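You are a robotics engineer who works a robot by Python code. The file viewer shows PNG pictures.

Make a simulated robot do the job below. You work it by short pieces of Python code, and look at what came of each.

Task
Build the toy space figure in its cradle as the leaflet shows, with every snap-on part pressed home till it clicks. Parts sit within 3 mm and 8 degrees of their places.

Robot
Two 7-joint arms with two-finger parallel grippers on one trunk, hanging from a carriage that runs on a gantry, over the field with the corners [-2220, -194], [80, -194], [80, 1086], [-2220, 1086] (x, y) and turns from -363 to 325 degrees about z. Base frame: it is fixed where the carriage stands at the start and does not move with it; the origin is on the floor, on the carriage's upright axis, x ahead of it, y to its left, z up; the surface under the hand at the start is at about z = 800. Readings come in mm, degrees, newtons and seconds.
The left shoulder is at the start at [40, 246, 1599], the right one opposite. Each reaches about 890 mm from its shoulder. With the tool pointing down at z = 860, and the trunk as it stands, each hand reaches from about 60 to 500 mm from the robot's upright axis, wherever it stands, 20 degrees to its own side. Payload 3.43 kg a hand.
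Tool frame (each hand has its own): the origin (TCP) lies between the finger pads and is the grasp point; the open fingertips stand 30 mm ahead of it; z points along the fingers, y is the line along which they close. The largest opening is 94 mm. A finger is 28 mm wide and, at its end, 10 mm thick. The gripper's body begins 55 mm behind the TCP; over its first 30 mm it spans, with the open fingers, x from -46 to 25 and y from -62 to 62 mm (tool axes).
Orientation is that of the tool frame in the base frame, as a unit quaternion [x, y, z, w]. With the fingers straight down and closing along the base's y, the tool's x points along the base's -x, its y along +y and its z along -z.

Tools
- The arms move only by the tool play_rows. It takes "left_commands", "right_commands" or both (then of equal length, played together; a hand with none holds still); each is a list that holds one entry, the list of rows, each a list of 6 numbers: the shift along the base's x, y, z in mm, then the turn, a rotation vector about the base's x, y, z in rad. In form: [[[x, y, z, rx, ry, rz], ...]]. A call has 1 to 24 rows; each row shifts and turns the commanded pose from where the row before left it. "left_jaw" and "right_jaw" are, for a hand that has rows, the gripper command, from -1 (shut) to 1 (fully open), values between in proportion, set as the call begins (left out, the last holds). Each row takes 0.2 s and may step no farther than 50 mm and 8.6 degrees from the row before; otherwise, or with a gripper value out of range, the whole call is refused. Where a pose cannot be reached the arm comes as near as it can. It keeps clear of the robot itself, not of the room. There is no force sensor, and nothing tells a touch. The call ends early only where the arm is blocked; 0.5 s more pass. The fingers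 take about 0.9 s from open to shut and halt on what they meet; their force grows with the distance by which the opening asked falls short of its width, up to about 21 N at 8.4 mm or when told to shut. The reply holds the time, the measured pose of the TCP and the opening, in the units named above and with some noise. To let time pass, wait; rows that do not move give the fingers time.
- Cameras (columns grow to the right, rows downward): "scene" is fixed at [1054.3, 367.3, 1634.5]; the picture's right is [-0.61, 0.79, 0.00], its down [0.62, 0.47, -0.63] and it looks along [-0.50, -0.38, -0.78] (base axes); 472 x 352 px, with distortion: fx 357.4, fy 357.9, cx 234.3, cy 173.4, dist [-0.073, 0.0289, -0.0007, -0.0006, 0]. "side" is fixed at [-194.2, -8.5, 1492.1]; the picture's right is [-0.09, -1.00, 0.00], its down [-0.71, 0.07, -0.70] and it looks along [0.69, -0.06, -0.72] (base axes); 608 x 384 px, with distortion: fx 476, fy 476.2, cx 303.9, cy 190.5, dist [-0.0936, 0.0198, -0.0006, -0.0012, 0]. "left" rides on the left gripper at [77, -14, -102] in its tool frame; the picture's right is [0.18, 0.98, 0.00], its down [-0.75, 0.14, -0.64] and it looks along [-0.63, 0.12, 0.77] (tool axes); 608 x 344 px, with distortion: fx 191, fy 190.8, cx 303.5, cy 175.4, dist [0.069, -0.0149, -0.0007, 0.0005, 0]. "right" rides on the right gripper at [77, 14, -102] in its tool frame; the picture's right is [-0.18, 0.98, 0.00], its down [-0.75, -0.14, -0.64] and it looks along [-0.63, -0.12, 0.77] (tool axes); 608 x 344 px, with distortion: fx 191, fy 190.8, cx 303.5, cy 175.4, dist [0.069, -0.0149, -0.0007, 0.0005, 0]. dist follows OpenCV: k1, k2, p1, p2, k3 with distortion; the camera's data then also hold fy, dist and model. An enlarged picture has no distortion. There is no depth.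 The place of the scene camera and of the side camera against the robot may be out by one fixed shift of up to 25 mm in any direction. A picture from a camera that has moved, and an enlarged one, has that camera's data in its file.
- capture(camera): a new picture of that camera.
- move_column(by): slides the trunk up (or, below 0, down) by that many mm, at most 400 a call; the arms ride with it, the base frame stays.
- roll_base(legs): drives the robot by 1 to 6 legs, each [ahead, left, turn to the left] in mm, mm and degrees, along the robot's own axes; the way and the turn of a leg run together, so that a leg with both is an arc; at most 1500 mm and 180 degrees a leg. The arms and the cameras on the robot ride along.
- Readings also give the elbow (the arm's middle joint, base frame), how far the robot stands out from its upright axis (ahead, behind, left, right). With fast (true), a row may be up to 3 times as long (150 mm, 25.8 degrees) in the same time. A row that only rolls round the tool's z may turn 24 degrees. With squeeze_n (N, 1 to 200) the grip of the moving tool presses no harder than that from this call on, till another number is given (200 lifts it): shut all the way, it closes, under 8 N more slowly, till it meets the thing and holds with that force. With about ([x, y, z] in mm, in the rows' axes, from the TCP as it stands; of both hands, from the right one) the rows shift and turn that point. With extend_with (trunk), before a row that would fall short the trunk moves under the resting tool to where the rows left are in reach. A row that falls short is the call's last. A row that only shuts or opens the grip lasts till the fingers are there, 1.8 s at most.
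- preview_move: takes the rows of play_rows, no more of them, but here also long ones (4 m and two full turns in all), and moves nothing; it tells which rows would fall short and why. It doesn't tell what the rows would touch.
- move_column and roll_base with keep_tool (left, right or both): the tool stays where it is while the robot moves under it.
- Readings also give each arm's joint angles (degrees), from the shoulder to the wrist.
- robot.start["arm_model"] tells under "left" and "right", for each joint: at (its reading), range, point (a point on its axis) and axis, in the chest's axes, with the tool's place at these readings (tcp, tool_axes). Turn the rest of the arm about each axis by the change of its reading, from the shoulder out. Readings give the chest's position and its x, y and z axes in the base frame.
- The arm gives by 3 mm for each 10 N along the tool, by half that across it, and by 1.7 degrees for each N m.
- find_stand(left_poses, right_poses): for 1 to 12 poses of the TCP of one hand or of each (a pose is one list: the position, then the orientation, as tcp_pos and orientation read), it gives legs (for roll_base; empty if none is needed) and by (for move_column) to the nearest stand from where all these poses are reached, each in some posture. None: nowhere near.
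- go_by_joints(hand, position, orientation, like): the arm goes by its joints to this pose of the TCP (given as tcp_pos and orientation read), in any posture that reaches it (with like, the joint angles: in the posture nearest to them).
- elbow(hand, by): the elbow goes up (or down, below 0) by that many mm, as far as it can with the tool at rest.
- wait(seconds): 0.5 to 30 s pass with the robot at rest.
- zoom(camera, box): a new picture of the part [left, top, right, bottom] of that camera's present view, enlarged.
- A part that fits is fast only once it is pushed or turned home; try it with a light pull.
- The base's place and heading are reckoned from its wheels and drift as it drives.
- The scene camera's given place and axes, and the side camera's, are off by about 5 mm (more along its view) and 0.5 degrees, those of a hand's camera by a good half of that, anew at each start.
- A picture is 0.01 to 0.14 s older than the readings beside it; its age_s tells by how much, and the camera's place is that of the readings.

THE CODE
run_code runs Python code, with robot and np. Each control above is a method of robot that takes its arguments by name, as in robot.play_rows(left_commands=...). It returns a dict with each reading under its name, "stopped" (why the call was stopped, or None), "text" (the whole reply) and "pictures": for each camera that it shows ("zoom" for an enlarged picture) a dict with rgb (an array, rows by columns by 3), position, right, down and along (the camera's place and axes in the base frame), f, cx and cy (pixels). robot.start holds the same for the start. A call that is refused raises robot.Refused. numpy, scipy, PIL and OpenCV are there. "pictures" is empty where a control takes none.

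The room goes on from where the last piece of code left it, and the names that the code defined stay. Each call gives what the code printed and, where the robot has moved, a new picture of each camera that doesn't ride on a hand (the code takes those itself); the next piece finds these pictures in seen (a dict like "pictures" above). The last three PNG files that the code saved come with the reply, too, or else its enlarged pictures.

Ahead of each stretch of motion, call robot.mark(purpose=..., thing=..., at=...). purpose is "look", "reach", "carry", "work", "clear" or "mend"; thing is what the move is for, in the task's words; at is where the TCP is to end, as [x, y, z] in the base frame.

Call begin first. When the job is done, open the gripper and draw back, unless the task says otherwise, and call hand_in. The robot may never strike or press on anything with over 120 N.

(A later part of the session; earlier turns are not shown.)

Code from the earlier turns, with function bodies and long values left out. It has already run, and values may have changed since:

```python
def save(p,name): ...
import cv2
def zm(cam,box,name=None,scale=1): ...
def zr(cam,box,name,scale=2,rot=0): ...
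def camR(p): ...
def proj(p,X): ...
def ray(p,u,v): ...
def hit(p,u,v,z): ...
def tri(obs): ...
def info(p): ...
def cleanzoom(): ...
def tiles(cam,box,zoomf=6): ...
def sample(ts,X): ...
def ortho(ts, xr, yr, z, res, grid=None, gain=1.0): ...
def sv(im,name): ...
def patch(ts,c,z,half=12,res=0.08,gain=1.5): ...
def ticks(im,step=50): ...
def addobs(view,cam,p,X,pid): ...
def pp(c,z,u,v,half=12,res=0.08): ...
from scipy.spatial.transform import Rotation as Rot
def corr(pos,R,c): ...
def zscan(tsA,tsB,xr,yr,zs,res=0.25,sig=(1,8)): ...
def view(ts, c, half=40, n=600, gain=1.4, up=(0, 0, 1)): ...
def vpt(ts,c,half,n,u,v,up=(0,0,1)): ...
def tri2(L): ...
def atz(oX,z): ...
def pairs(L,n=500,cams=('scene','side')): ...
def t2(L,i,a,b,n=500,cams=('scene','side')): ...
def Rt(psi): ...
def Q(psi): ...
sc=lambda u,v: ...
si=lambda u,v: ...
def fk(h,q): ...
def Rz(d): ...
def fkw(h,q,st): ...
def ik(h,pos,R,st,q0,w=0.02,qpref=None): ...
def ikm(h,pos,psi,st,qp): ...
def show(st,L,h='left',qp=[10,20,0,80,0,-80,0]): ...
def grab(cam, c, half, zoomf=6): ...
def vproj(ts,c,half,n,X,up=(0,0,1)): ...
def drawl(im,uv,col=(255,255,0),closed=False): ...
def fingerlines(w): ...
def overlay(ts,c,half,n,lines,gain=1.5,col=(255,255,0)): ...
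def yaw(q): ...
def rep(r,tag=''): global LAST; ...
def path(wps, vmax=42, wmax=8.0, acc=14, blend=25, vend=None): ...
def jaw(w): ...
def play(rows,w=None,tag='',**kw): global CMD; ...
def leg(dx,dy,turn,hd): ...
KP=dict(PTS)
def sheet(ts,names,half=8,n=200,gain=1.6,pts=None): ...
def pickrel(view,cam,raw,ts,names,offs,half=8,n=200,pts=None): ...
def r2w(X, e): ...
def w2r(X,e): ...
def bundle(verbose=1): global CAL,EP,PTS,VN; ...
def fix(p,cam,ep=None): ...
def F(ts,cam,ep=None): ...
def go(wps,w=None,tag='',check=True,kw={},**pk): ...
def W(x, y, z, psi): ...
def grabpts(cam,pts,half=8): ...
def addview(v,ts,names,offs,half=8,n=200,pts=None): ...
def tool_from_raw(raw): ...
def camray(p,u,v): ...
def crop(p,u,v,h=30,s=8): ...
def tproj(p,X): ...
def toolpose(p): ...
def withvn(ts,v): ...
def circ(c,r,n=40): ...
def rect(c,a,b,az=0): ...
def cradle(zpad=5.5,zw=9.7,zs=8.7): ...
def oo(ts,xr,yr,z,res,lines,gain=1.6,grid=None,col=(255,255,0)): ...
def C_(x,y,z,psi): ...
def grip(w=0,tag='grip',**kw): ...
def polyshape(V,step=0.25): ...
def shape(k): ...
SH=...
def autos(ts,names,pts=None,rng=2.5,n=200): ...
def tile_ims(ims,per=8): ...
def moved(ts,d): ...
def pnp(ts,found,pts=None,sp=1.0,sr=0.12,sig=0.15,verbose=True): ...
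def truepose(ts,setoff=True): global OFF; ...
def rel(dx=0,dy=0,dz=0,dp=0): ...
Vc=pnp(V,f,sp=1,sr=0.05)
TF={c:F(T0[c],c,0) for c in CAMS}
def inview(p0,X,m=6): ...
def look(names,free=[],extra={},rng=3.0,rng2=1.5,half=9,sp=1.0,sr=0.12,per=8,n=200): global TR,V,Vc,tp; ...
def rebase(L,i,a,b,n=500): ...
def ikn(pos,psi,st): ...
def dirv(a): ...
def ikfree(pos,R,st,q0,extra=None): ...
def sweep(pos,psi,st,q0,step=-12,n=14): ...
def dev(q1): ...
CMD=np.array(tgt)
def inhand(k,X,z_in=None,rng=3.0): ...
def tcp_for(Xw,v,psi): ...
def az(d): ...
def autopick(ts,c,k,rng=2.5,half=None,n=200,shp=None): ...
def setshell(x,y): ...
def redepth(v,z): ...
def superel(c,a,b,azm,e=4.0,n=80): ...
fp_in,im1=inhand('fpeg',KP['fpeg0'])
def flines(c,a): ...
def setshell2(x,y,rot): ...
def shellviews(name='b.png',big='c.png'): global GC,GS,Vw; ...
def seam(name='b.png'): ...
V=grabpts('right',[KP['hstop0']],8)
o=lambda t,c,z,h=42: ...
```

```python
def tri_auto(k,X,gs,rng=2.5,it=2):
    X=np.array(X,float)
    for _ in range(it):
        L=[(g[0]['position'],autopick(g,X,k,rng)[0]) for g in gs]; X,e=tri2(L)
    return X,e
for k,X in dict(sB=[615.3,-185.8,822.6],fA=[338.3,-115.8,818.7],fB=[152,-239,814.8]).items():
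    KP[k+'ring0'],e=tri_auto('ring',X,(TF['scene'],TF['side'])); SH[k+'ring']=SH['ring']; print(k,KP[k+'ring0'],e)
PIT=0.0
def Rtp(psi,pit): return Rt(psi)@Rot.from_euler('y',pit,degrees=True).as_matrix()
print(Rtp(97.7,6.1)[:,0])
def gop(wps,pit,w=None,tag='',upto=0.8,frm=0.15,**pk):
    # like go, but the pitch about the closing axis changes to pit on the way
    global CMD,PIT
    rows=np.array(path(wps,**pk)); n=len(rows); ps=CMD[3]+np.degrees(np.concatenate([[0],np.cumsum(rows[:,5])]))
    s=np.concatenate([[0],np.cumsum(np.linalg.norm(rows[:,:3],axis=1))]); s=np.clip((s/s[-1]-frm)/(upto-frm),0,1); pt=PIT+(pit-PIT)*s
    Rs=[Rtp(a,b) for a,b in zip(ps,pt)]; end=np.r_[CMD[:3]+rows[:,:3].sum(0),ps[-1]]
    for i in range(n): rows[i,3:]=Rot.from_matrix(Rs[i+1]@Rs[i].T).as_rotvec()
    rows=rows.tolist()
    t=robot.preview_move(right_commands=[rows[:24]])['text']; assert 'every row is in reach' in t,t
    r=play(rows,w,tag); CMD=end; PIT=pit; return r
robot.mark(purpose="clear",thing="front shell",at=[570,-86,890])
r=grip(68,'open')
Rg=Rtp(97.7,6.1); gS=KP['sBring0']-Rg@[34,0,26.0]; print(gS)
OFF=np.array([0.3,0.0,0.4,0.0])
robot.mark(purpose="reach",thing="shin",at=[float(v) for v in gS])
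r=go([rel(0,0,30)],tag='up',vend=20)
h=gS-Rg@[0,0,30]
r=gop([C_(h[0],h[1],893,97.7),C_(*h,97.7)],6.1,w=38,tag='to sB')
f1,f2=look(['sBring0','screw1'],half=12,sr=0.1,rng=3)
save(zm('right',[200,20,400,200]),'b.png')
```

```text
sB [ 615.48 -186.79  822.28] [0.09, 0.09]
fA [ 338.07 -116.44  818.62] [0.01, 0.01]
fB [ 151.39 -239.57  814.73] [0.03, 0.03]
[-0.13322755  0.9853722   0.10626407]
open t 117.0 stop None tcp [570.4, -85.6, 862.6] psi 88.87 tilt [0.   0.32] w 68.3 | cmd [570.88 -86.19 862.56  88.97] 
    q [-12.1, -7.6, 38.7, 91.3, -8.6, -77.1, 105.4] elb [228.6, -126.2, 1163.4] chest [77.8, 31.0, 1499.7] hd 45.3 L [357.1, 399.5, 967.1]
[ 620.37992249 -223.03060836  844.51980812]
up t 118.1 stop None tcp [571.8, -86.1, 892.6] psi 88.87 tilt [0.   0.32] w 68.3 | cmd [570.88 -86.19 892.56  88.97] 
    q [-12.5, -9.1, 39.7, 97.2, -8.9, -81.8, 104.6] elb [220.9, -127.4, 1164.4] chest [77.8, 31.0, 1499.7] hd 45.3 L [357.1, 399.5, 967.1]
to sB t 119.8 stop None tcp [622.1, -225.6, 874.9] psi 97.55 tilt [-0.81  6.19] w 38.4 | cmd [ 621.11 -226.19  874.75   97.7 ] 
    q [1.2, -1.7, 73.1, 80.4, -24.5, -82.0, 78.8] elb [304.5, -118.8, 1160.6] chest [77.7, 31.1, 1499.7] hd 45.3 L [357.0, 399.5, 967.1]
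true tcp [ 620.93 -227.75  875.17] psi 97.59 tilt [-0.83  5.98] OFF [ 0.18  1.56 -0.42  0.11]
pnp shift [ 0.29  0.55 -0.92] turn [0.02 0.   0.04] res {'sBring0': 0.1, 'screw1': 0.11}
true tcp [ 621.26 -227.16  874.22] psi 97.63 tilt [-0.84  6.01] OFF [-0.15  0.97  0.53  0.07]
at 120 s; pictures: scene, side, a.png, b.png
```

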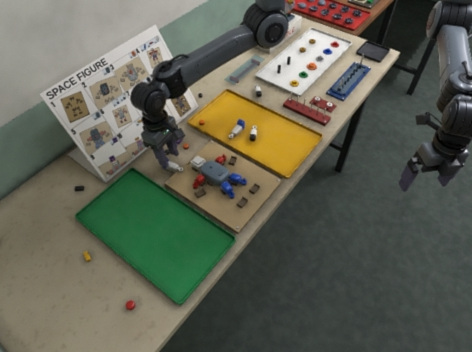

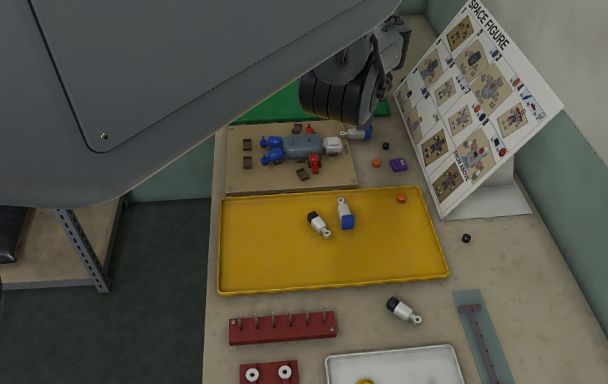

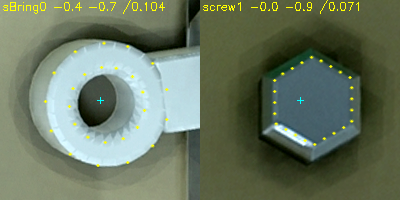

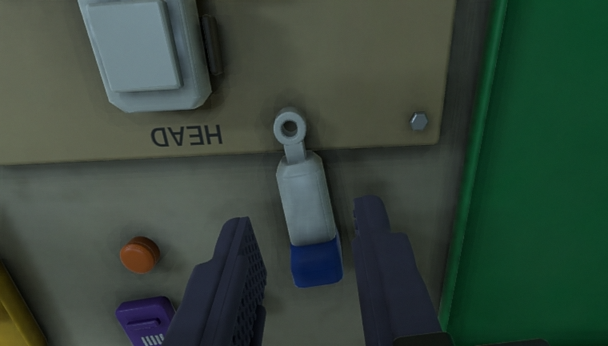

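```python
OFF=np.array([0.0,0.4,0.4,0.0])
r=go([C_(*gS,97.7)],tag='down',acc=6,vmax=14,vend=4)
r=grip(0)
v_in,im1=inhand('ring',KP['sBring0'])
V=grabpts('right',[gS-[0,0,25]],36); tp,TR=truepose(V,False)
def toolview(V,tp,TR,xr,yr,z,res=0.1,lines=[],gain=1.2):
    xs=np.arange(xr[1],xr[0],-res); ys=np.arange(yr[0],yr[1],res)
    X=np.stack([xs[:,None]+0*ys[None,:],0*xs[:,None]+ys[None,:],np.full((len(xs),len(ys)),z,float)],-1)@TR.T+tp
    im=np.ascontiguousarray((255*(sample(V,X)/255.)**(1/gain)).astype(np.uint8))
    o=(V[0]['position']-tp)@TR
    for l in lines:
        Y=o+(l-o)*((z-o[2])/(l[:,2]-o[2]))[:,None]; drawl(im,np.stack([(Y[:,1]-yr[0])/res,(xr[1]-Y[:,0])/res],1))
    for x in range(int(np.ceil(xr[0]/5))*5,int(xr[1]),5):
        for y in range(int(np.ceil(yr[0]/5))*5,int(yr[1]),5): cv2.circle(im,(int((y-yr[0])/res),int((xr[1]-x)/res)),1,(0,255,255) if y else (255,0,0),-1)
        cv2.putText(im,str(x),(0,int((xr[1]-x)/res)+4),0,0.35,(255,255,0),1)
    return im
sv(toolview(V,tp,TR,[-45,45],[-25,25],20,0.1,[circ(v_in,6.45)]),'b.png')
GS=grab('side',[570,-60,835],85); GC=grab('scene',[570,-60,835],85)
TIPS=dict(tip0=[541.1,-9.8,838.4],tip1=[599.1,-9.8,838.4],tip2=[505.1,-113.7,838.4],tip3=[635.1,-113.7,838.4])
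ims=[]
for k,X in TIPS.items():
    KP[k],e=tri_auto('tip',X,(GS,GC),2.0); print(k,KP[k],e); ims+=[autopick(g,KP[k],k,0.3)[2] for g in (GS,GC)]
sv(tile_ims(ims),'a.png')
```

```text
down t 121.2 stop None tcp [621.2, -222.6, 844.9] psi 97.55 tilt [-0.8   6.03] w 38.4 | cmd [ 620.38 -222.63  844.92   97.7 ] 
    q [0.0, 0.0, 70.4, 74.1, -22.0, -76.4, 78.7] elb [308.2, -129.4, 1163.4] chest [77.8, 31.0, 1499.7] hd 45.3 L [357.1, 399.4, 967.0]
grip t 122.2 stop None tcp [620.9, -222.4, 844.8] psi 97.72 tilt [-0.73  5.95] w 20.7 | cmd [ 620.38 -222.63  844.92   97.7 ] 
    q [0.0, 0.0, 70.3, 74.1, -22.1, -76.4, 78.5] elb [308.2, -129.4, 1163.4] chest [77.8, 31.0, 1499.7] hd 45.3 L [357.1, 399.4, 967.0]
true tcp [ 621.04 -224.17  844.67] psi 97.87 tilt [-0.87  5.98] OFF [-0.66  1.54  0.25 -0.17]
ring in hand [35.04  0.25 26.19]
true tcp [ 621.04 -224.17  844.67] psi 97.87 tilt [-0.87  5.98] OFF [-0.66  1.54  0.25 -0.17]
tip0 [541.44  -9.24 838.67] [0.06, 0.06]
tip1 [598.71  -8.97 838.95] [0.06, 0.06]
tip2 [ 504.78 -112.46  838.82] [0.09, 0.09]
tip3 [ 634.2  -112.73  839.05] [0.01, 0.01]
at 122 s; pictures: scene, side, b.png, a.png
```

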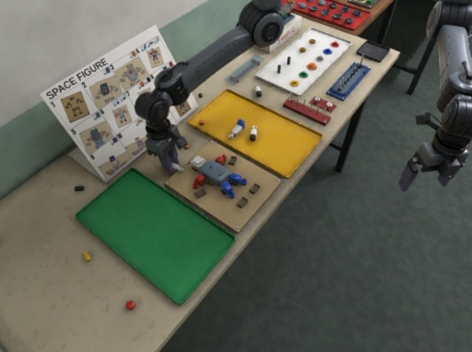

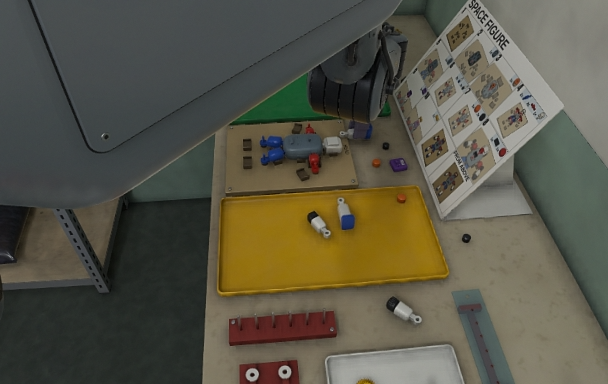

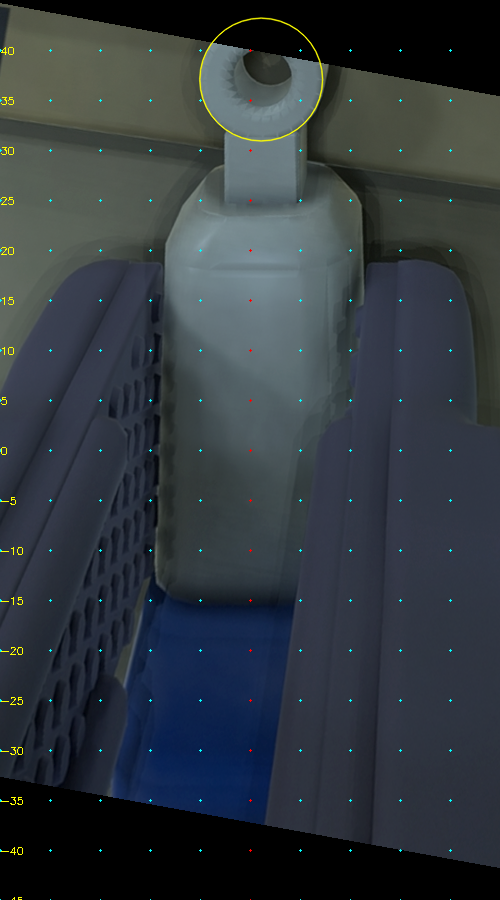

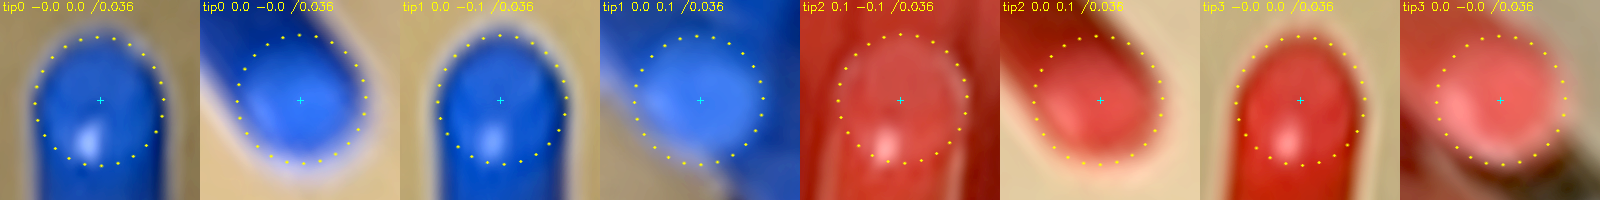

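```python
psi=270.3; T=tcp_for([*KP['tip1'][:2],850.3],v_in,psi); print(T)
OFF=np.array([-0.3,-0.6,0.4,0.0])
robot.mark(purpose="carry",thing="shin",at=[float(T[0]),float(T[1]),859])
up=np.array(CMD); up[:3]+=-Rg[:,2]*55
r=gop([list(up),C_(T[0],T[1],899,psi),C_(*T,psi)],0.0,tag='carry',wmax=8.4,acc=20)
SH['fpeg']=('c',2.3)
f1,f2=look(['tip0','screw0','screw2'],['tip1'],dict(ring=v_in),rng2=1.0)
print('err',(f2['ring']-KP['tip1']).round(2))
save(zm('right',[200,20,400,160]),'b.png')
```

```text
[598.78077328  26.07238229 876.49121985]
carry t 127.5 stop None tcp [598.5, 26.8, 877.7] psi -89.51 tilt [-0.16 -0.  ] w 20.7 | cmd [598.48  25.47 876.89 270.3 ] 
    q [-2.7, 21.2, 6.0, 78.3, -62.0, -65.5, 9.1] elb [381.7, -191.4, 1183.1] chest [77.8, 31.0, 1499.5] hd 45.3 L [357.2, 399.6, 967.1]
true tcp [597.41  25.53 877.44] psi 270.37 tilt [-0.18 -0.01] OFF [ 1.07 -0.06 -0.55 -0.07]
pnp shift [ 0.47  1.29 -0.77] turn [-0.01 -0.02 -0.  ] res {'tip0': 0.09, 'screw0': 0.03, 'screw2': 0.05}
true tcp [597.91  26.79 876.66] psi 270.37 tilt [-0.16 -0.03] OFF [ 0.57 -1.32  0.23 -0.07]
tip1 [599.41  -9.31 838.95] moved [ 0.7  -0.34]
ring world [597.73  -8.04 850.49] in hand [34.82  0.33 26.19]
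err [-0.98  0.93 11.54]
at 127 s; pictures: scene, side, a.png, b.png
```

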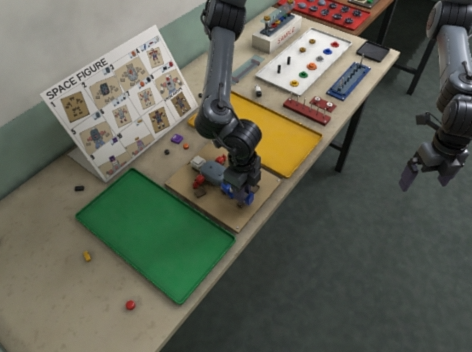

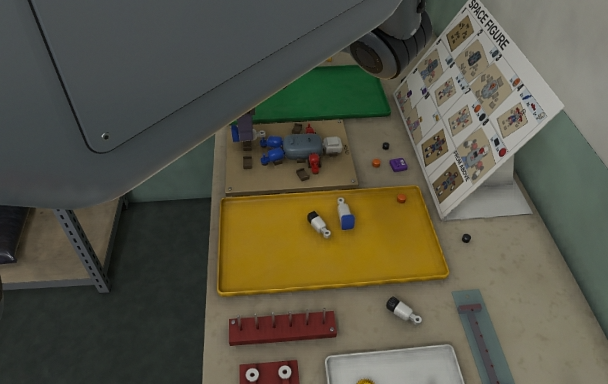

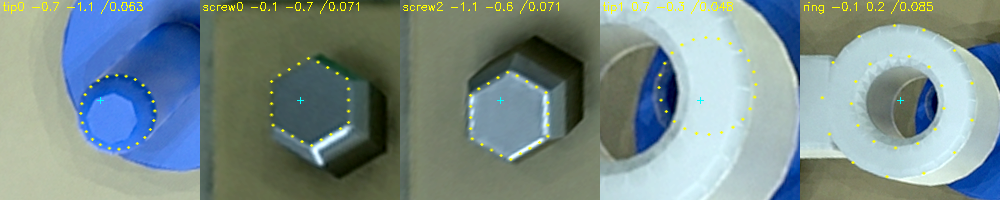

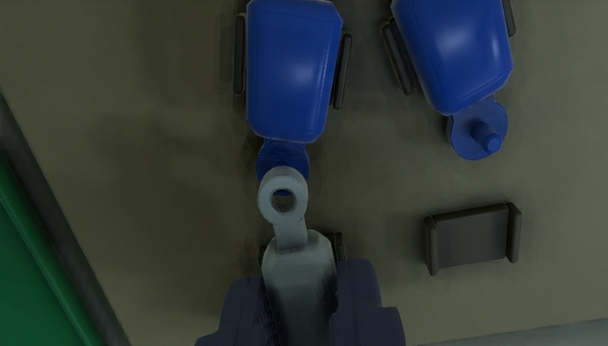

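```python
v_in=(f2['ring']-tp)@TR
r=go([rel(0.4,-0.4,-2),rel(0.4,-0.4,-17.6)],tag='insert',acc=2.5,vmax=6)
f1,f2=look(['tip0','screw0','screw2'],['tip1'],dict(ring=v_in),rng2=1.0)
c=[599,18,828]; G=grab('side',c,48); G2=grab('scene',c,48)
sv(np.hstack([view(G,c,48,550,1.4),view(G2,c,48,550,1.4),view(Vc,[599,-8,830],18,550,1.3)]),'b.png')
```

```text
insert t 128.9 stop None tcp [598.0, 25.3, 859.3] psi -89.68 tilt [-0.16 -0.  ] w 20.7 | cmd [598.88  25.07 859.29 270.3 ] 
    q [-2.4, 22.4, 2.8, 75.3, -56.4, -62.5, 6.1] elb [388.4, -194.9, 1186.6] chest [77.8, 31.0, 1499.5] hd 45.3 L [357.1, 399.5, 967.1]
true tcp [597.36  24.13 859.97] psi 270.37 tilt [-0.21  0.16] OFF [ 1.52  0.94 -0.68 -0.07]
pnp shift [ 0.65  1.89 -0.93] turn [-0.04 -0.06 -0.06] res {'tip0': 0.13, 'screw0': 0.04, 'screw2': 0.07}
true tcp [598.19  25.94 859.01] psi 270.31 tilt [-0.15  0.12] OFF [ 0.69 -0.86  0.29 -0.01]
tip1 [597.85  -9.25 838.95] moved [-0.86 -0.28]
ring world [598.07  -8.85 832.74] in hand [34.84  0.25 26.19]
at 129 s; pictures: scene, side, a.png, b.png
```

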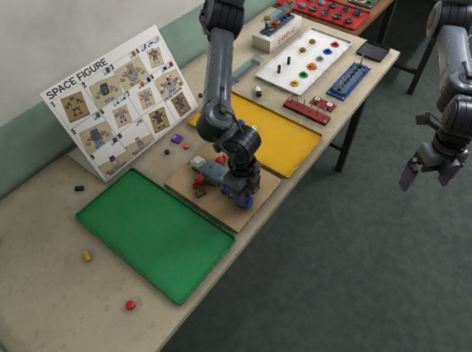

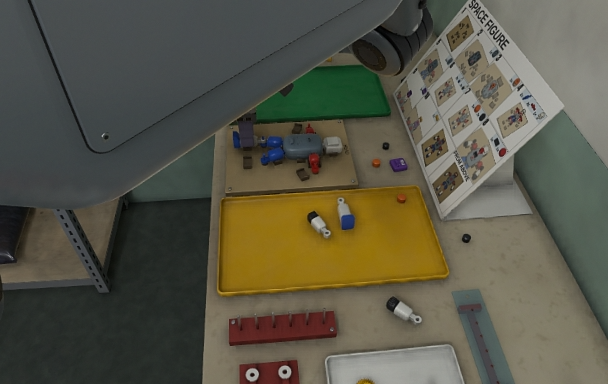

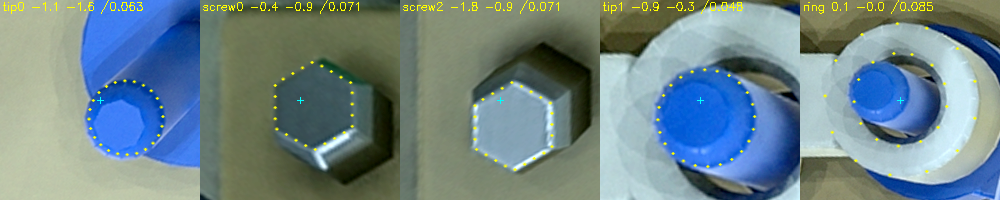

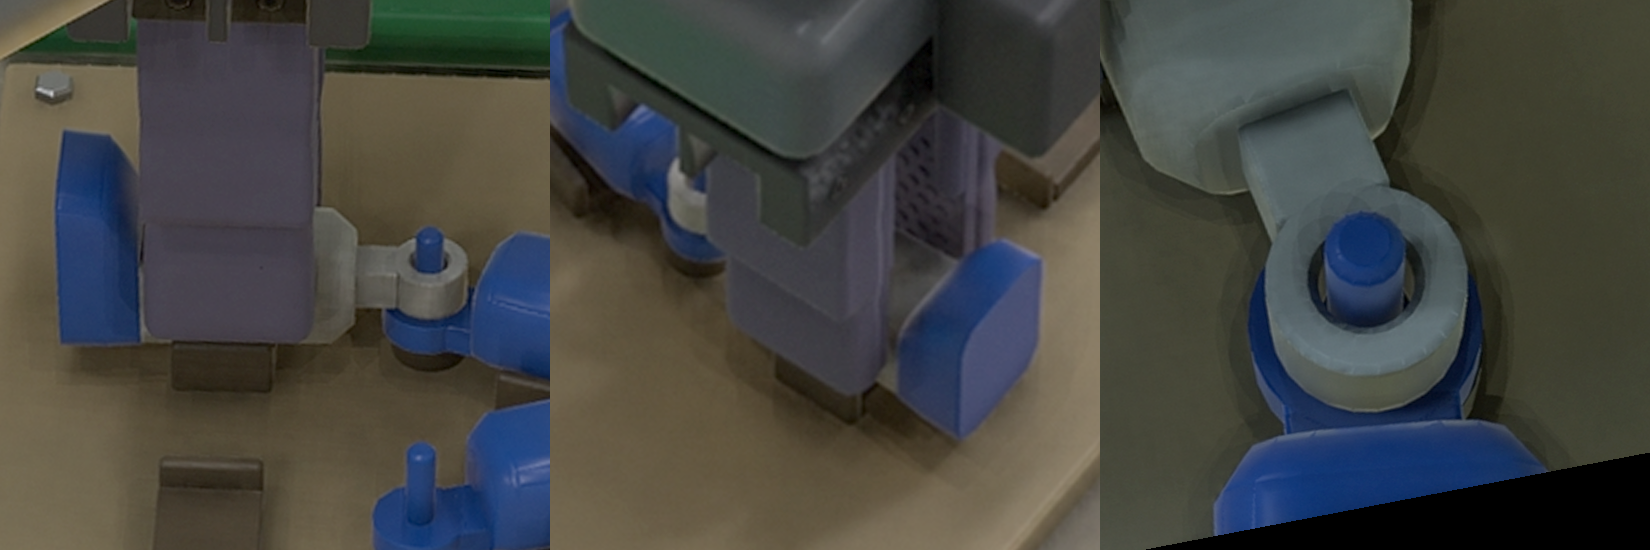

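```python
r=go([rel(0.5,0,-0.3)],tag='seat',acc=3)
robot.mark(purpose="clear",thing="shin",at=[598.5,26,895])
r=grip(38,'open')
gS=KP['shinY0']-34*dirv(2.8); print(gS)
OFF=np.array([0.0,0.3,0.3,0.0])
robot.mark(purpose="reach",thing="second shin",at=[float(gS[0]),float(gS[1]),845])
r=go([rel(0,0,44),C_(gS[0],gS[1],903,362.8),C_(gS[0],gS[1],872,362.8)],tag='to sA',blend=14)
f1,f2=look(['shinY0'],half=12,sr=0.05,rng=4)
save(zm('right',[200,20,400,200]),'b.png')
```

```text
seat t 129.2 stop None tcp [598.0, 25.3, 859.2] psi -89.68 tilt [-0.16 -0.  ] w 20.7 | cmd [599.38  25.07 858.99 270.3 ] 
    q [-2.4, 22.4, 2.8, 75.3, -56.4, -62.5, 6.1] elb [388.4, -194.9, 1186.6] chest [77.8, 31.0, 1499.5] hd 45.3 L [357.1, 399.5, 967.0]
open t 130.2 stop None tcp [598.3, 26.8, 857.9] psi -89.68 tilt [-0.16 -0.  ] w 38.6 | cmd [599.38  25.07 858.99 270.3 ] 
    q [-2.2, 22.4, 2.6, 75.1, -56.2, -62.5, 6.0] elb [387.7, -194.1, 1187.8] chest [77.8, 31.1, 1499.5] hd 45.3 L [357.1, 399.6, 967.1]
[ 383.12640913 -155.34180944  818.68524866]
to sA t 133.7 stop None tcp [382.9, -154.4, 872.6] psi 3.09 tilt [-0.11 -0.12] w 38.6 | cmd [ 383.13 -155.04  872.3   362.8 ] 
    q [-48.0, 47.9, -14.4, 109.7, -24.9, -45.0, -72.5] elb [344.7, -396.4, 1321.4] chest [77.8, 31.0, 1500.1] hd 45.3 L [357.1, 399.5, 967.1]
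true tcp [ 382.09 -154.96  872.74] psi 363.24 tilt [-0.18 -0.1 ] OFF [ 1.04 -0.08 -0.44 -0.44]
pnp shift [-0.15  0.66  0.09] turn [ 0.  0. -0.] res {'shinY0': 0.01}
true tcp [ 381.94 -154.29  872.83] psi 363.24 tilt [-0.18 -0.1 ] OFF [ 1.19 -0.75 -0.53 -0.44]
at 134 s; pictures: scene, side, a.png, b.png
```

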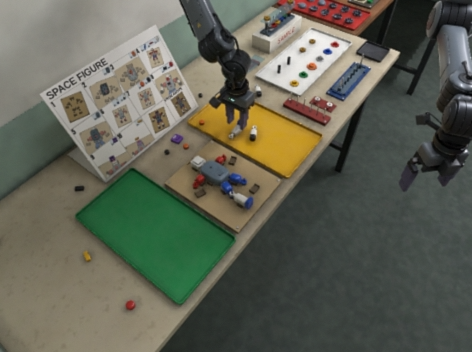

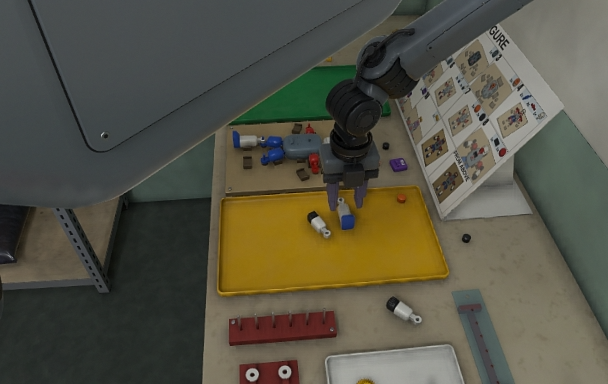

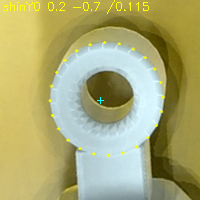

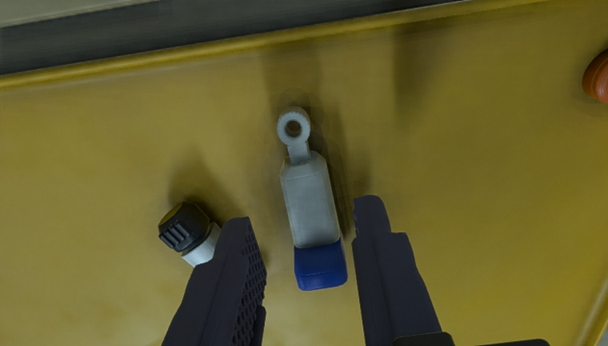

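```python
OFF=np.array([0.5,-0.1,0.0,-0.3])
r=go([C_(gS[0],gS[1],844.8,362.8)],tag='down',acc=6,vmax=14,vend=4)
r=grip(0)
v_in,im1=inhand('ring',KP['shinY0'])
V=grabpts('right',[np.array([gS[0]+5,gS[1],822])],36); tp,TR=truepose(V,False)
sv(toolview(V,tp,TR,[-45,45],[-25,25],20,0.13,[circ(v_in,6.45)]),'b.png')
ang=np.degrees(np.arctan2(v_in[1]-0.3,v_in[0]+14)); print('ang',ang)
assert abs(ang)<3 and 19<LAST['right_width']<23
psi=269.5+ang; T=tcp_for([*KP['tip0'][:2],850.0],v_in,psi); print(psi,T)
OFF=np.array([0.0,-0.8,0.3,0.0])
robot.mark(purpose="carry",thing="second shin",at=[float(T[0]),float(T[1]),859])
r=go([rel(0,0,46),C_(T[0],T[1],891,psi),C_(*T,psi)],tag='carry')
KP['tip1']=np.array([598.2,-9.1,838.9])
f1,f2=look(['screw0','screw2'],['tip1'],dict(ring=v_in),rng2=1.0)
print('err',(f2['ring']-KP['tip0']).round(2))
```

```text
down t 135.0 stop None tcp [382.9, -154.8, 846.1] psi 2.52 tilt [-0.11 -0.  ] w 38.6 | cmd [ 383.63 -155.44  844.8   362.5 ] 
    q [-44.3, 45.4, -17.5, 103.9, -22.5, -43.3, -75.7] elb [343.2, -388.2, 1304.6] chest [77.7, 31.0, 1500.1] hd 45.3 L [357.0, 399.6, 967.0]
grip t 135.7 stop None tcp [382.9, -154.8, 846.1] psi 2.64 tilt [-0.11 -0.  ] w 20.8 | cmd [ 383.63 -155.44  844.8   362.5 ] 
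    q [-44.3, 45.3, -17.5, 103.9, -22.5, -43.3, -75.8] elb [343.2, -388.2, 1304.6] chest [77.8, 31.0, 1500.0] hd 45.3 L [357.1, 399.5, 967.0]
true tcp [ 382.86 -155.75  845.19] psi 362.70 tilt [-0.15 -0.12] OFF [ 0.77  0.3  -0.39 -0.2 ]
ring in hand [35.01  0.51 26.42]
true tcp [ 382.86 -155.75  845.19] psi 362.70 tilt [-0.15 -0.12] OFF [ 0.77  0.3  -0.39 -0.2 ]
ang 0.247274322304809
269.7472743223048 [542.10594791  25.76874036 876.41620261]
carry t 139.4 stop None tcp [540.5, 25.2, 874.9] psi -89.92 tilt [0.16 0.16] w 20.6 | cmd [542.11  24.97 876.72 269.75] 
    q [-11.6, 13.7, 9.6, 88.7, -54.8, -71.3, 1.7] elb [316.0, -198.8, 1172.2] chest [77.8, 31.1, 1499.3] hd 45.3 L [357.1, 399.6, 967.1]
true tcp [542.17  25.03 875.8 ] psi 269.98 tilt [0.18 0.19] OFF [-0.07 -0.06  0.92 -0.23]
pnp shift [-0.05  1.23 -0.21] turn [ 0.04 -0.01  0.05] res {'screw0': 0.03, 'screw2': 0.02}
true tcp [542.07  26.34 875.64] psi 270.03 tilt [0.18 0.22] OFF [ 0.04 -1.37  1.08 -0.28]
tip1 [598.14  -9.   838.9 ] moved [-0.06  0.1 ]
ring world [541.64  -8.63 849.09] in hand [35.07  0.53 26.41]
err [ 0.2   0.61 10.42]
at 139 s; pictures: scene, side, b.png, a.png
```

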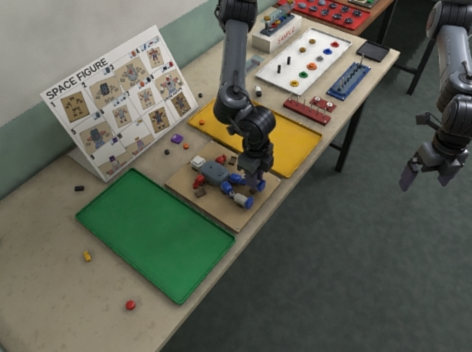

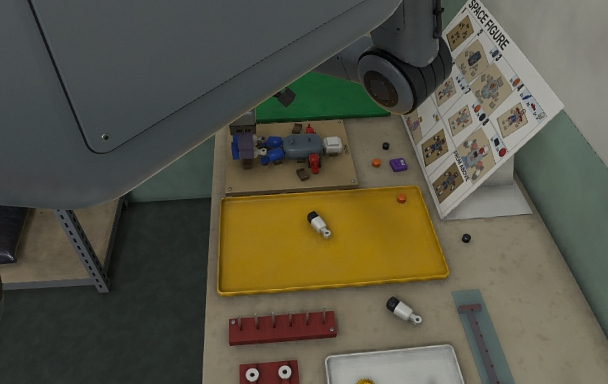

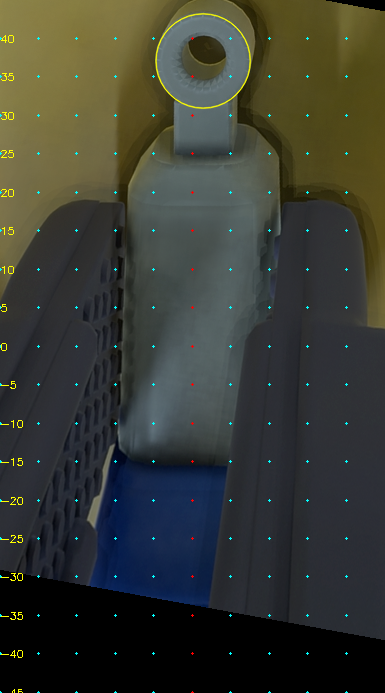

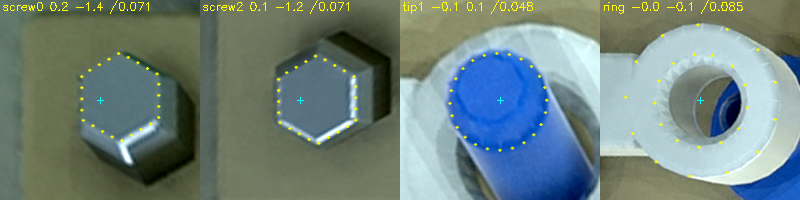

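```python
r=go([rel(-0.2,-0.3,-2),rel(-0.2,-0.3,-17.0)],tag='insert',acc=2.5,vmax=6)
f1,f2=look(['screw0','screw2'],['tip0','tip1'],dict(ring=v_in),rng2=1.0)
c=[541,18,828]; G=grab('side',c,48)
sv(np.hstack([view(G,c,48,550,1.4),view(Vc,[541,-8,830],18,550,1.3)]),'b.png')
```

```text
insert t 140.7 stop None tcp [542.2, 24.4, 858.7] psi -89.84 tilt [0.16 0.32] w 20.6 | cmd [541.91  24.67 859.72 269.75] 
    q [-11.3, 15.9, 5.8, 85.7, -49.8, -67.9, 0.2] elb [324.7, -209.3, 1175.0] chest [77.8, 31.0, 1499.3] hd 45.3 L [357.2, 399.5, 967.1]
true tcp [542.46  25.62 858.66] psi 270.15 tilt [0.24 0.21] OFF [-0.55 -0.95  1.05 -0.4 ]
pnp shift [-0.18  0.65 -0.03] turn [ 0.02  0.04 -0.02] res {'screw0': 0.02, 'screw2': 0.03}
true tcp [542.23  26.3  858.65] psi 270.12 tilt [0.2  0.24] OFF [-0.33 -1.63  1.07 -0.38]
tip0 [541.12  -9.14 838.67] moved [-0.32  0.1 ]
tip1 [598.22  -8.98 838.9 ] moved [0.02 0.12]
ring world [541.89  -8.63 832.08] in hand [35.03  0.51 26.42]
at 141 s; pictures: scene, side, a.png, b.png
```

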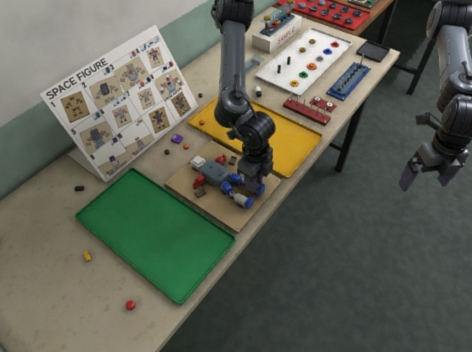

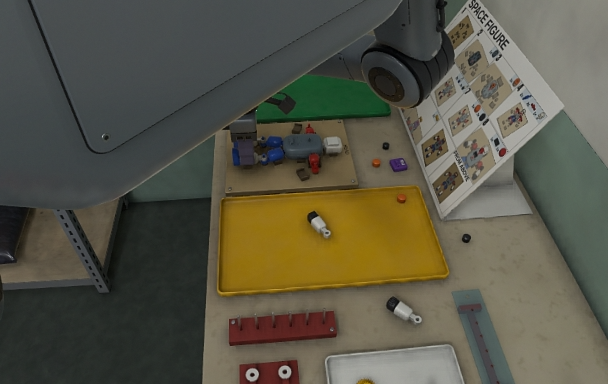

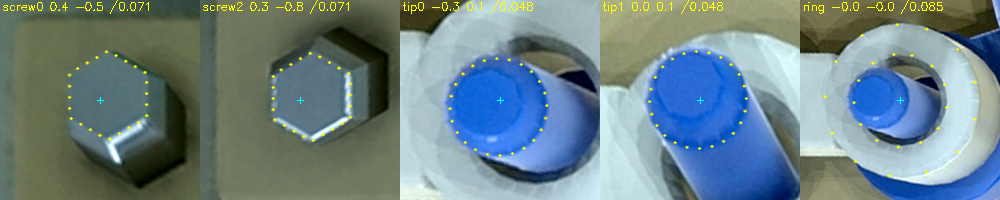

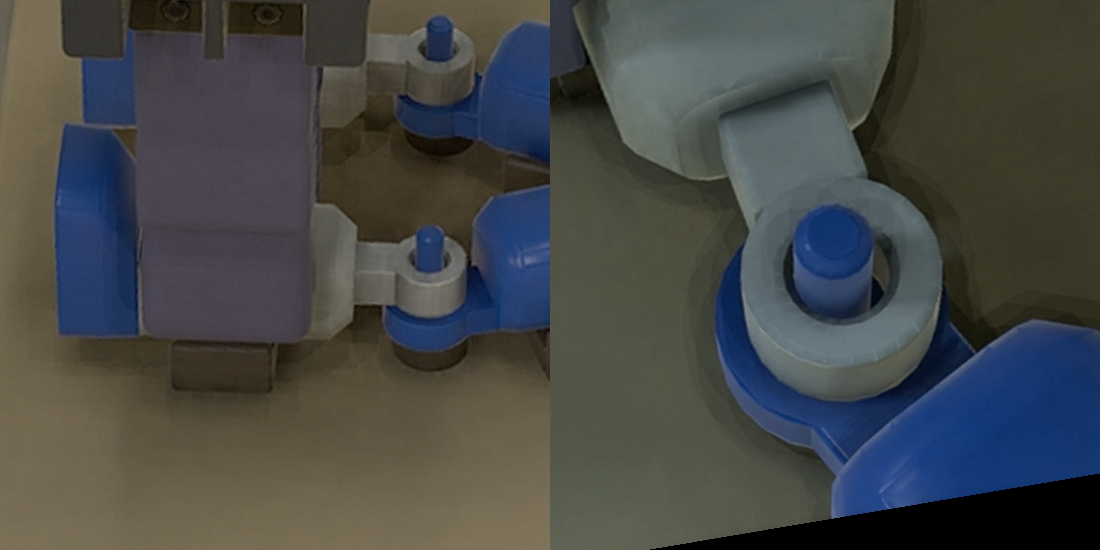

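```python
robot.mark(purpose="clear",thing="second shin",at=[542,26,895])
r=grip(34,'open')
gS=KP['fAring0']-30*dirv(206.3); print(gS)
OFF=np.array([0.3,0.3,0.3,0.0])
robot.mark(purpose="reach",thing="forearm",at=[float(gS[0]),float(gS[1]),844])
r=go([rel(0,0,42),C_(gS[0],gS[1],900,206.3),C_(gS[0],gS[1],864,206.3)],tag='to fA',blend=14)
f1,f2=look(['fAring0'],half=12,sr=0.05,rng=4)
save(zm('right',[200,20,400,200]),'b.png')
sv(np.hstack([oo(TF['right'],[470,530],[-125,-60],823,0.1,[rect(KP['pad2']+29*dirv(110)+[0,0,4.2],17.5,24,110)],1.7,10),oo(TF['side'],[610,670],[-125,-60],823,0.1,[rect(KP['pad3']+29*dirv(70)+[0,0,4.2],17.5,24,70)],1.7,10)]),'c.png')
```

```text
open t 141.4 stop None tcp [542.2, 24.4, 858.6] psi -89.84 tilt [0.16 0.32] w 34.6 | cmd [541.91  24.67 859.72 269.75] 
    q [-11.3, 15.9, 5.8, 85.6, -49.8, -67.9, 0.2] elb [324.7, -209.3, 1175.0] chest [77.8, 31.0, 1499.3] hd 45.3 L [357.1, 399.5, 967.1]
[ 364.96459291 -103.14786428  818.62      ]
to fA t 144.2 stop None tcp [365.2, -102.8, 863.1] psi -153.51 tilt [0.11 0.03] w 34.6 | cmd [ 365.26 -102.85  864.3   206.3 ] 
    q [-47.9, 2.4, 10.1, 109.2, -18.7, -60.4, 30.1] elb [131.6, -294.3, 1250.2] chest [77.7, 31.0, 1499.3] hd 45.3 L [357.1, 399.5, 967.1]
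true tcp [ 366.3  -104.9   863.17] psi 206.64 tilt [0.19 0.09] OFF [-1.03  2.05  1.13 -0.34]
pnp shift [-0.41  1.38 -0.09] turn [0.01 0.   0.  ] res {'fAring0': 0.03}
true tcp [ 365.88 -103.51  863.09] psi 206.64 tilt [0.18 0.1 ] OFF [-0.61  0.66  1.21 -0.34]
at 144 s; pictures: scene, side, a.png, b.png, c.png
```

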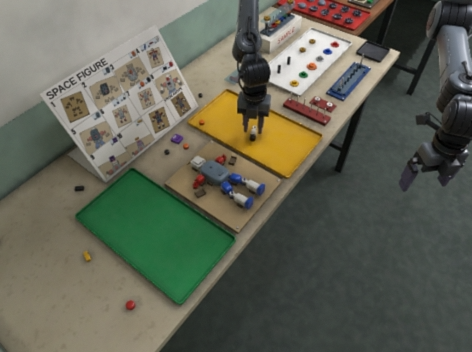

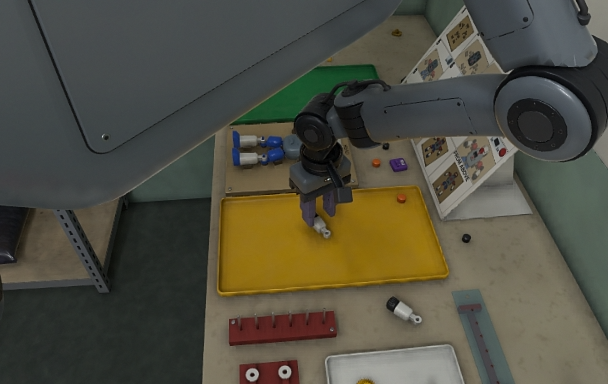

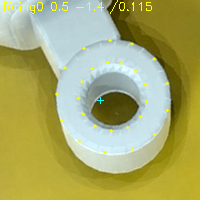

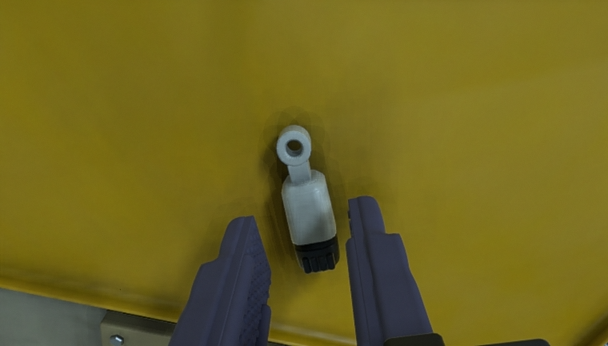

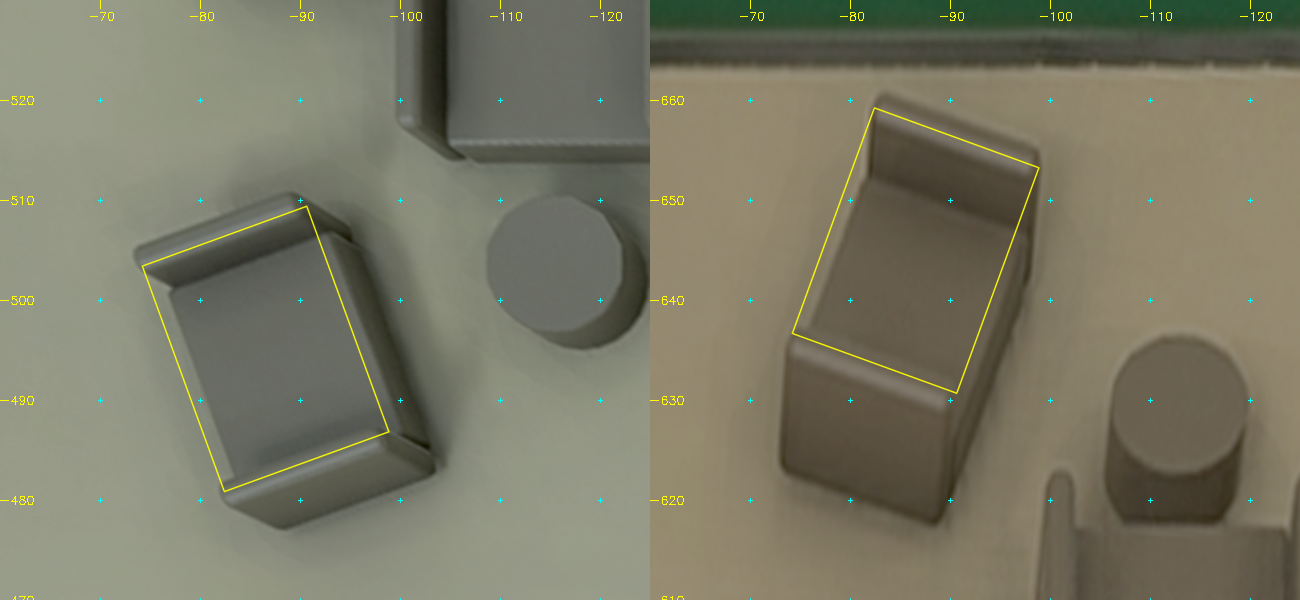

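```python
OFF=np.array([-0.1,0.4,0.6,-0.2])
r=go([C_(gS[0],gS[1],844.3,206.3)],tag='down',acc=6,vmax=14,vend=4)
r=grip(0)
v_in,im1=inhand('ring',KP['fAring0'])
V=grabpts('right',[np.array([gS[0],gS[1],822])],36); tp,TR=truepose(V,False)
sv(toolview(V,tp,TR,[-40,40],[-25,25],21,0.13,[circ(v_in,6.45)]),'b.png')
ang=np.degrees(np.arctan2(v_in[1]-0.3,v_in[0]+8)); print('ang',ang)
assert abs(ang)<4 and 17<LAST['right_width']<23
psi=249.0+ang; T=tcp_for([*KP['tip3'][:2],850.2],v_in,psi); print(psi,T)
OFF=np.array([-0.2,-0.7,0.5,-0.1])
robot.mark(purpose="carry",thing="forearm",at=[float(T[0]),float(T[1]),858])
r=go([rel(0,0,54),C_(T[0],T[1],898,psi),C_(*T,psi)],tag='carry',blend=18)
f1,f2=look(['screw0','screw1','screw2','tip0','tip1'],[],dict(ring=v_in),rng2=1.0)
print('err',(f2['ring']-KP['tip3']).round(2))
```

```text
down t 145.5 stop None tcp [365.7, -101.4, 843.4] psi -153.40 tilt [0.11 0.03] w 34.6 | cmd [ 364.86 -102.75  844.9   206.1 ] 
    q [-46.3, 3.4, 8.4, 105.4, -16.2, -58.5, 29.2] elb [142.3, -290.9, 1244.3] chest [77.8, 31.0, 1499.3] hd 45.3 L [357.1, 399.5, 967.1]
grip t 146.2 stop None tcp [365.6, -101.4, 843.3] psi -153.65 tilt [0.11 0.03] w 19.3 | cmd [ 364.86 -102.75  844.9   206.1 ] 
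    q [-46.3, 3.2, 8.5, 105.5, -16.2, -58.5, 29.3] elb [140.3, -289.3, 1245.5] chest [77.7, 31.0, 1499.3] hd 45.3 L [357.1, 399.5, 967.1]
true tcp [ 365.56 -103.02  844.29] psi 206.30 tilt [0.04 0.1 ] OFF [-0.7   0.27  0.61 -0.2 ]
ring in hand [31.93 -0.98 25.33]
true tcp [ 365.56 -103.02  844.29] psi 206.30 tilt [0.04 0.1 ] OFF [-0.7   0.27  0.61 -0.2 ]
ang -1.831902398386868
247.16809760161314 [645.68964397 -82.92153553 875.53031824]
carry t 148.9 stop None tcp [646.3, -82.9, 874.0] psi -112.75 tilt [0.03 0.16] w 19.3 | cmd [645.49 -83.62 876.03 247.07] 
    q [-6.8, 18.5, 27.9, 74.8, -58.1, -66.8, 6.8] elb [359.2, -206.0, 1180.4] chest [77.8, 31.0, 1499.3] hd 45.3 L [357.1, 399.5, 967.0]
true tcp [646.61 -83.71 874.72] psi 247.20 tilt [0.18 0.17] OFF [-1.12  0.09  1.31 -0.14]
pnp shift [ 0.4   0.35 -1.11] turn [-0.11  0.27 -0.14] res {'screw0': 0.26, 'screw2': 0.11, 'tip0': 0.34, 'tip1': 0.72}
true tcp [646.69 -83.67 873.27] psi 247.06 tilt [-0.09  0.06] OFF [-1.2   0.05  2.76  0.  ]
ring world [ 635.18 -113.21  847.92] in hand [31.69 -0.96 25.33]
err [ 0.98 -0.48  8.87]
at 149 s; pictures: scene, side, b.png, a.png
```

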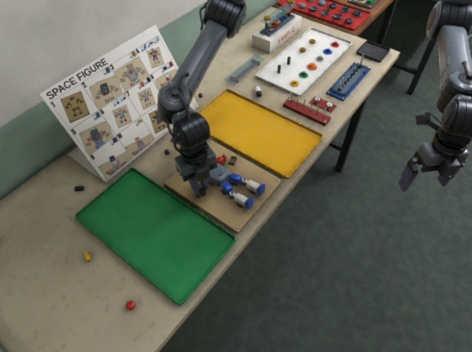

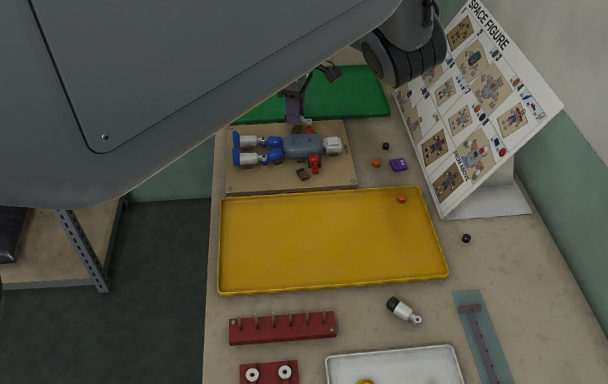

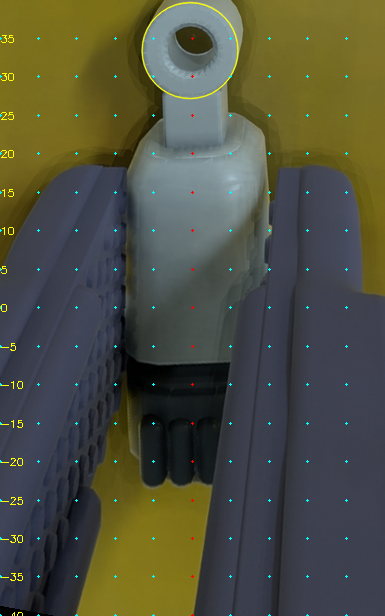

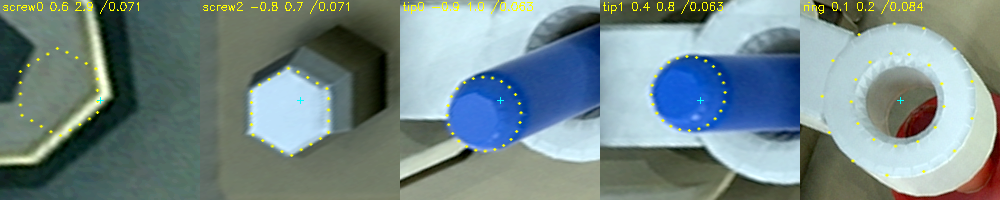

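```python
v_in=(f2['ring']-tp)@TR
f1,f2=look(['screw2','tip0','tip1'],[],dict(ring=v_in),rng2=1.0,sp=0.7,sr=0.08)
e=f2['ring']-KP['tip3']; print('err',e.round(2))
assert np.hypot(*e[:2])<1.8
r=go([rel(-0.45*e[0],-0.45*e[1],-1.5),rel(-0.45*e[0],-0.45*e[1],-16.6)],tag='insert',acc=2.2,vmax=6)
f1,f2=look(['screw2','tip0','tip1'],['tip3'],dict(ring=v_in),rng2=1.0,sp=0.7,sr=0.08)
c=[642,-95,828]; G=grab('side',c,42)
sv(np.hstack([view(G,c,42,550,1.4),view(Vc,[634,-112,830],18,550,1.3)]),'b.png')
```

```text
true tcp [646.61 -83.71 874.72] psi 247.20 tilt [0.18 0.17] OFF [-1.12  0.09  1.31 -0.14]
pnp shift [-0.12  0.56 -1.5 ] turn [ 0.04  0.04 -0.02] res {'screw2': 0.15, 'tip0': 0.52, 'tip1': 0.32}
true tcp [646.44 -83.1  873.24] psi 247.18 tilt [0.14 0.21] OFF [-0.95 -0.52  2.79 -0.12]
ring world [ 635.12 -112.59  847.77] in hand [31.68 -0.98 25.33]
err [0.92 0.14 8.72]
insert t 150.3 stop None tcp [646.2, -83.6, 859.3] psi -113.00 tilt [0.03 0.16] w 19.3 | cmd [645.07 -83.68 859.43 247.07] 
    q [-6.7, 19.6, 25.0, 72.0, -53.9, -64.1, 4.9] elb [365.1, -208.4, 1184.2] chest [77.7, 31.1, 1499.3] hd 45.3 L [357.1, 399.6, 967.1]
true tcp [646.19 -82.98 858.77] psi 247.26 tilt [0.2  0.11] OFF [-1.11 -0.7   0.66 -0.19]
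pnp shift [ 0.43  0.69 -0.64] turn [ 0.09  0.06 -0.05] res {'screw2': 0.23, 'tip0': 0.55, 'tip1': 0.24}
true tcp [646.56 -82.17 858.18] psi 247.21 tilt [0.14 0.2 ] OFF [-1.48 -1.52  1.25 -0.14]
tip3 [ 634.46 -112.59  839.05] moved [0.26 0.14]
ring world [ 635.19 -111.75  832.72] in hand [31.78 -0.96 25.33]
at 150 s; pictures: scene, side, a.png, b.png
```

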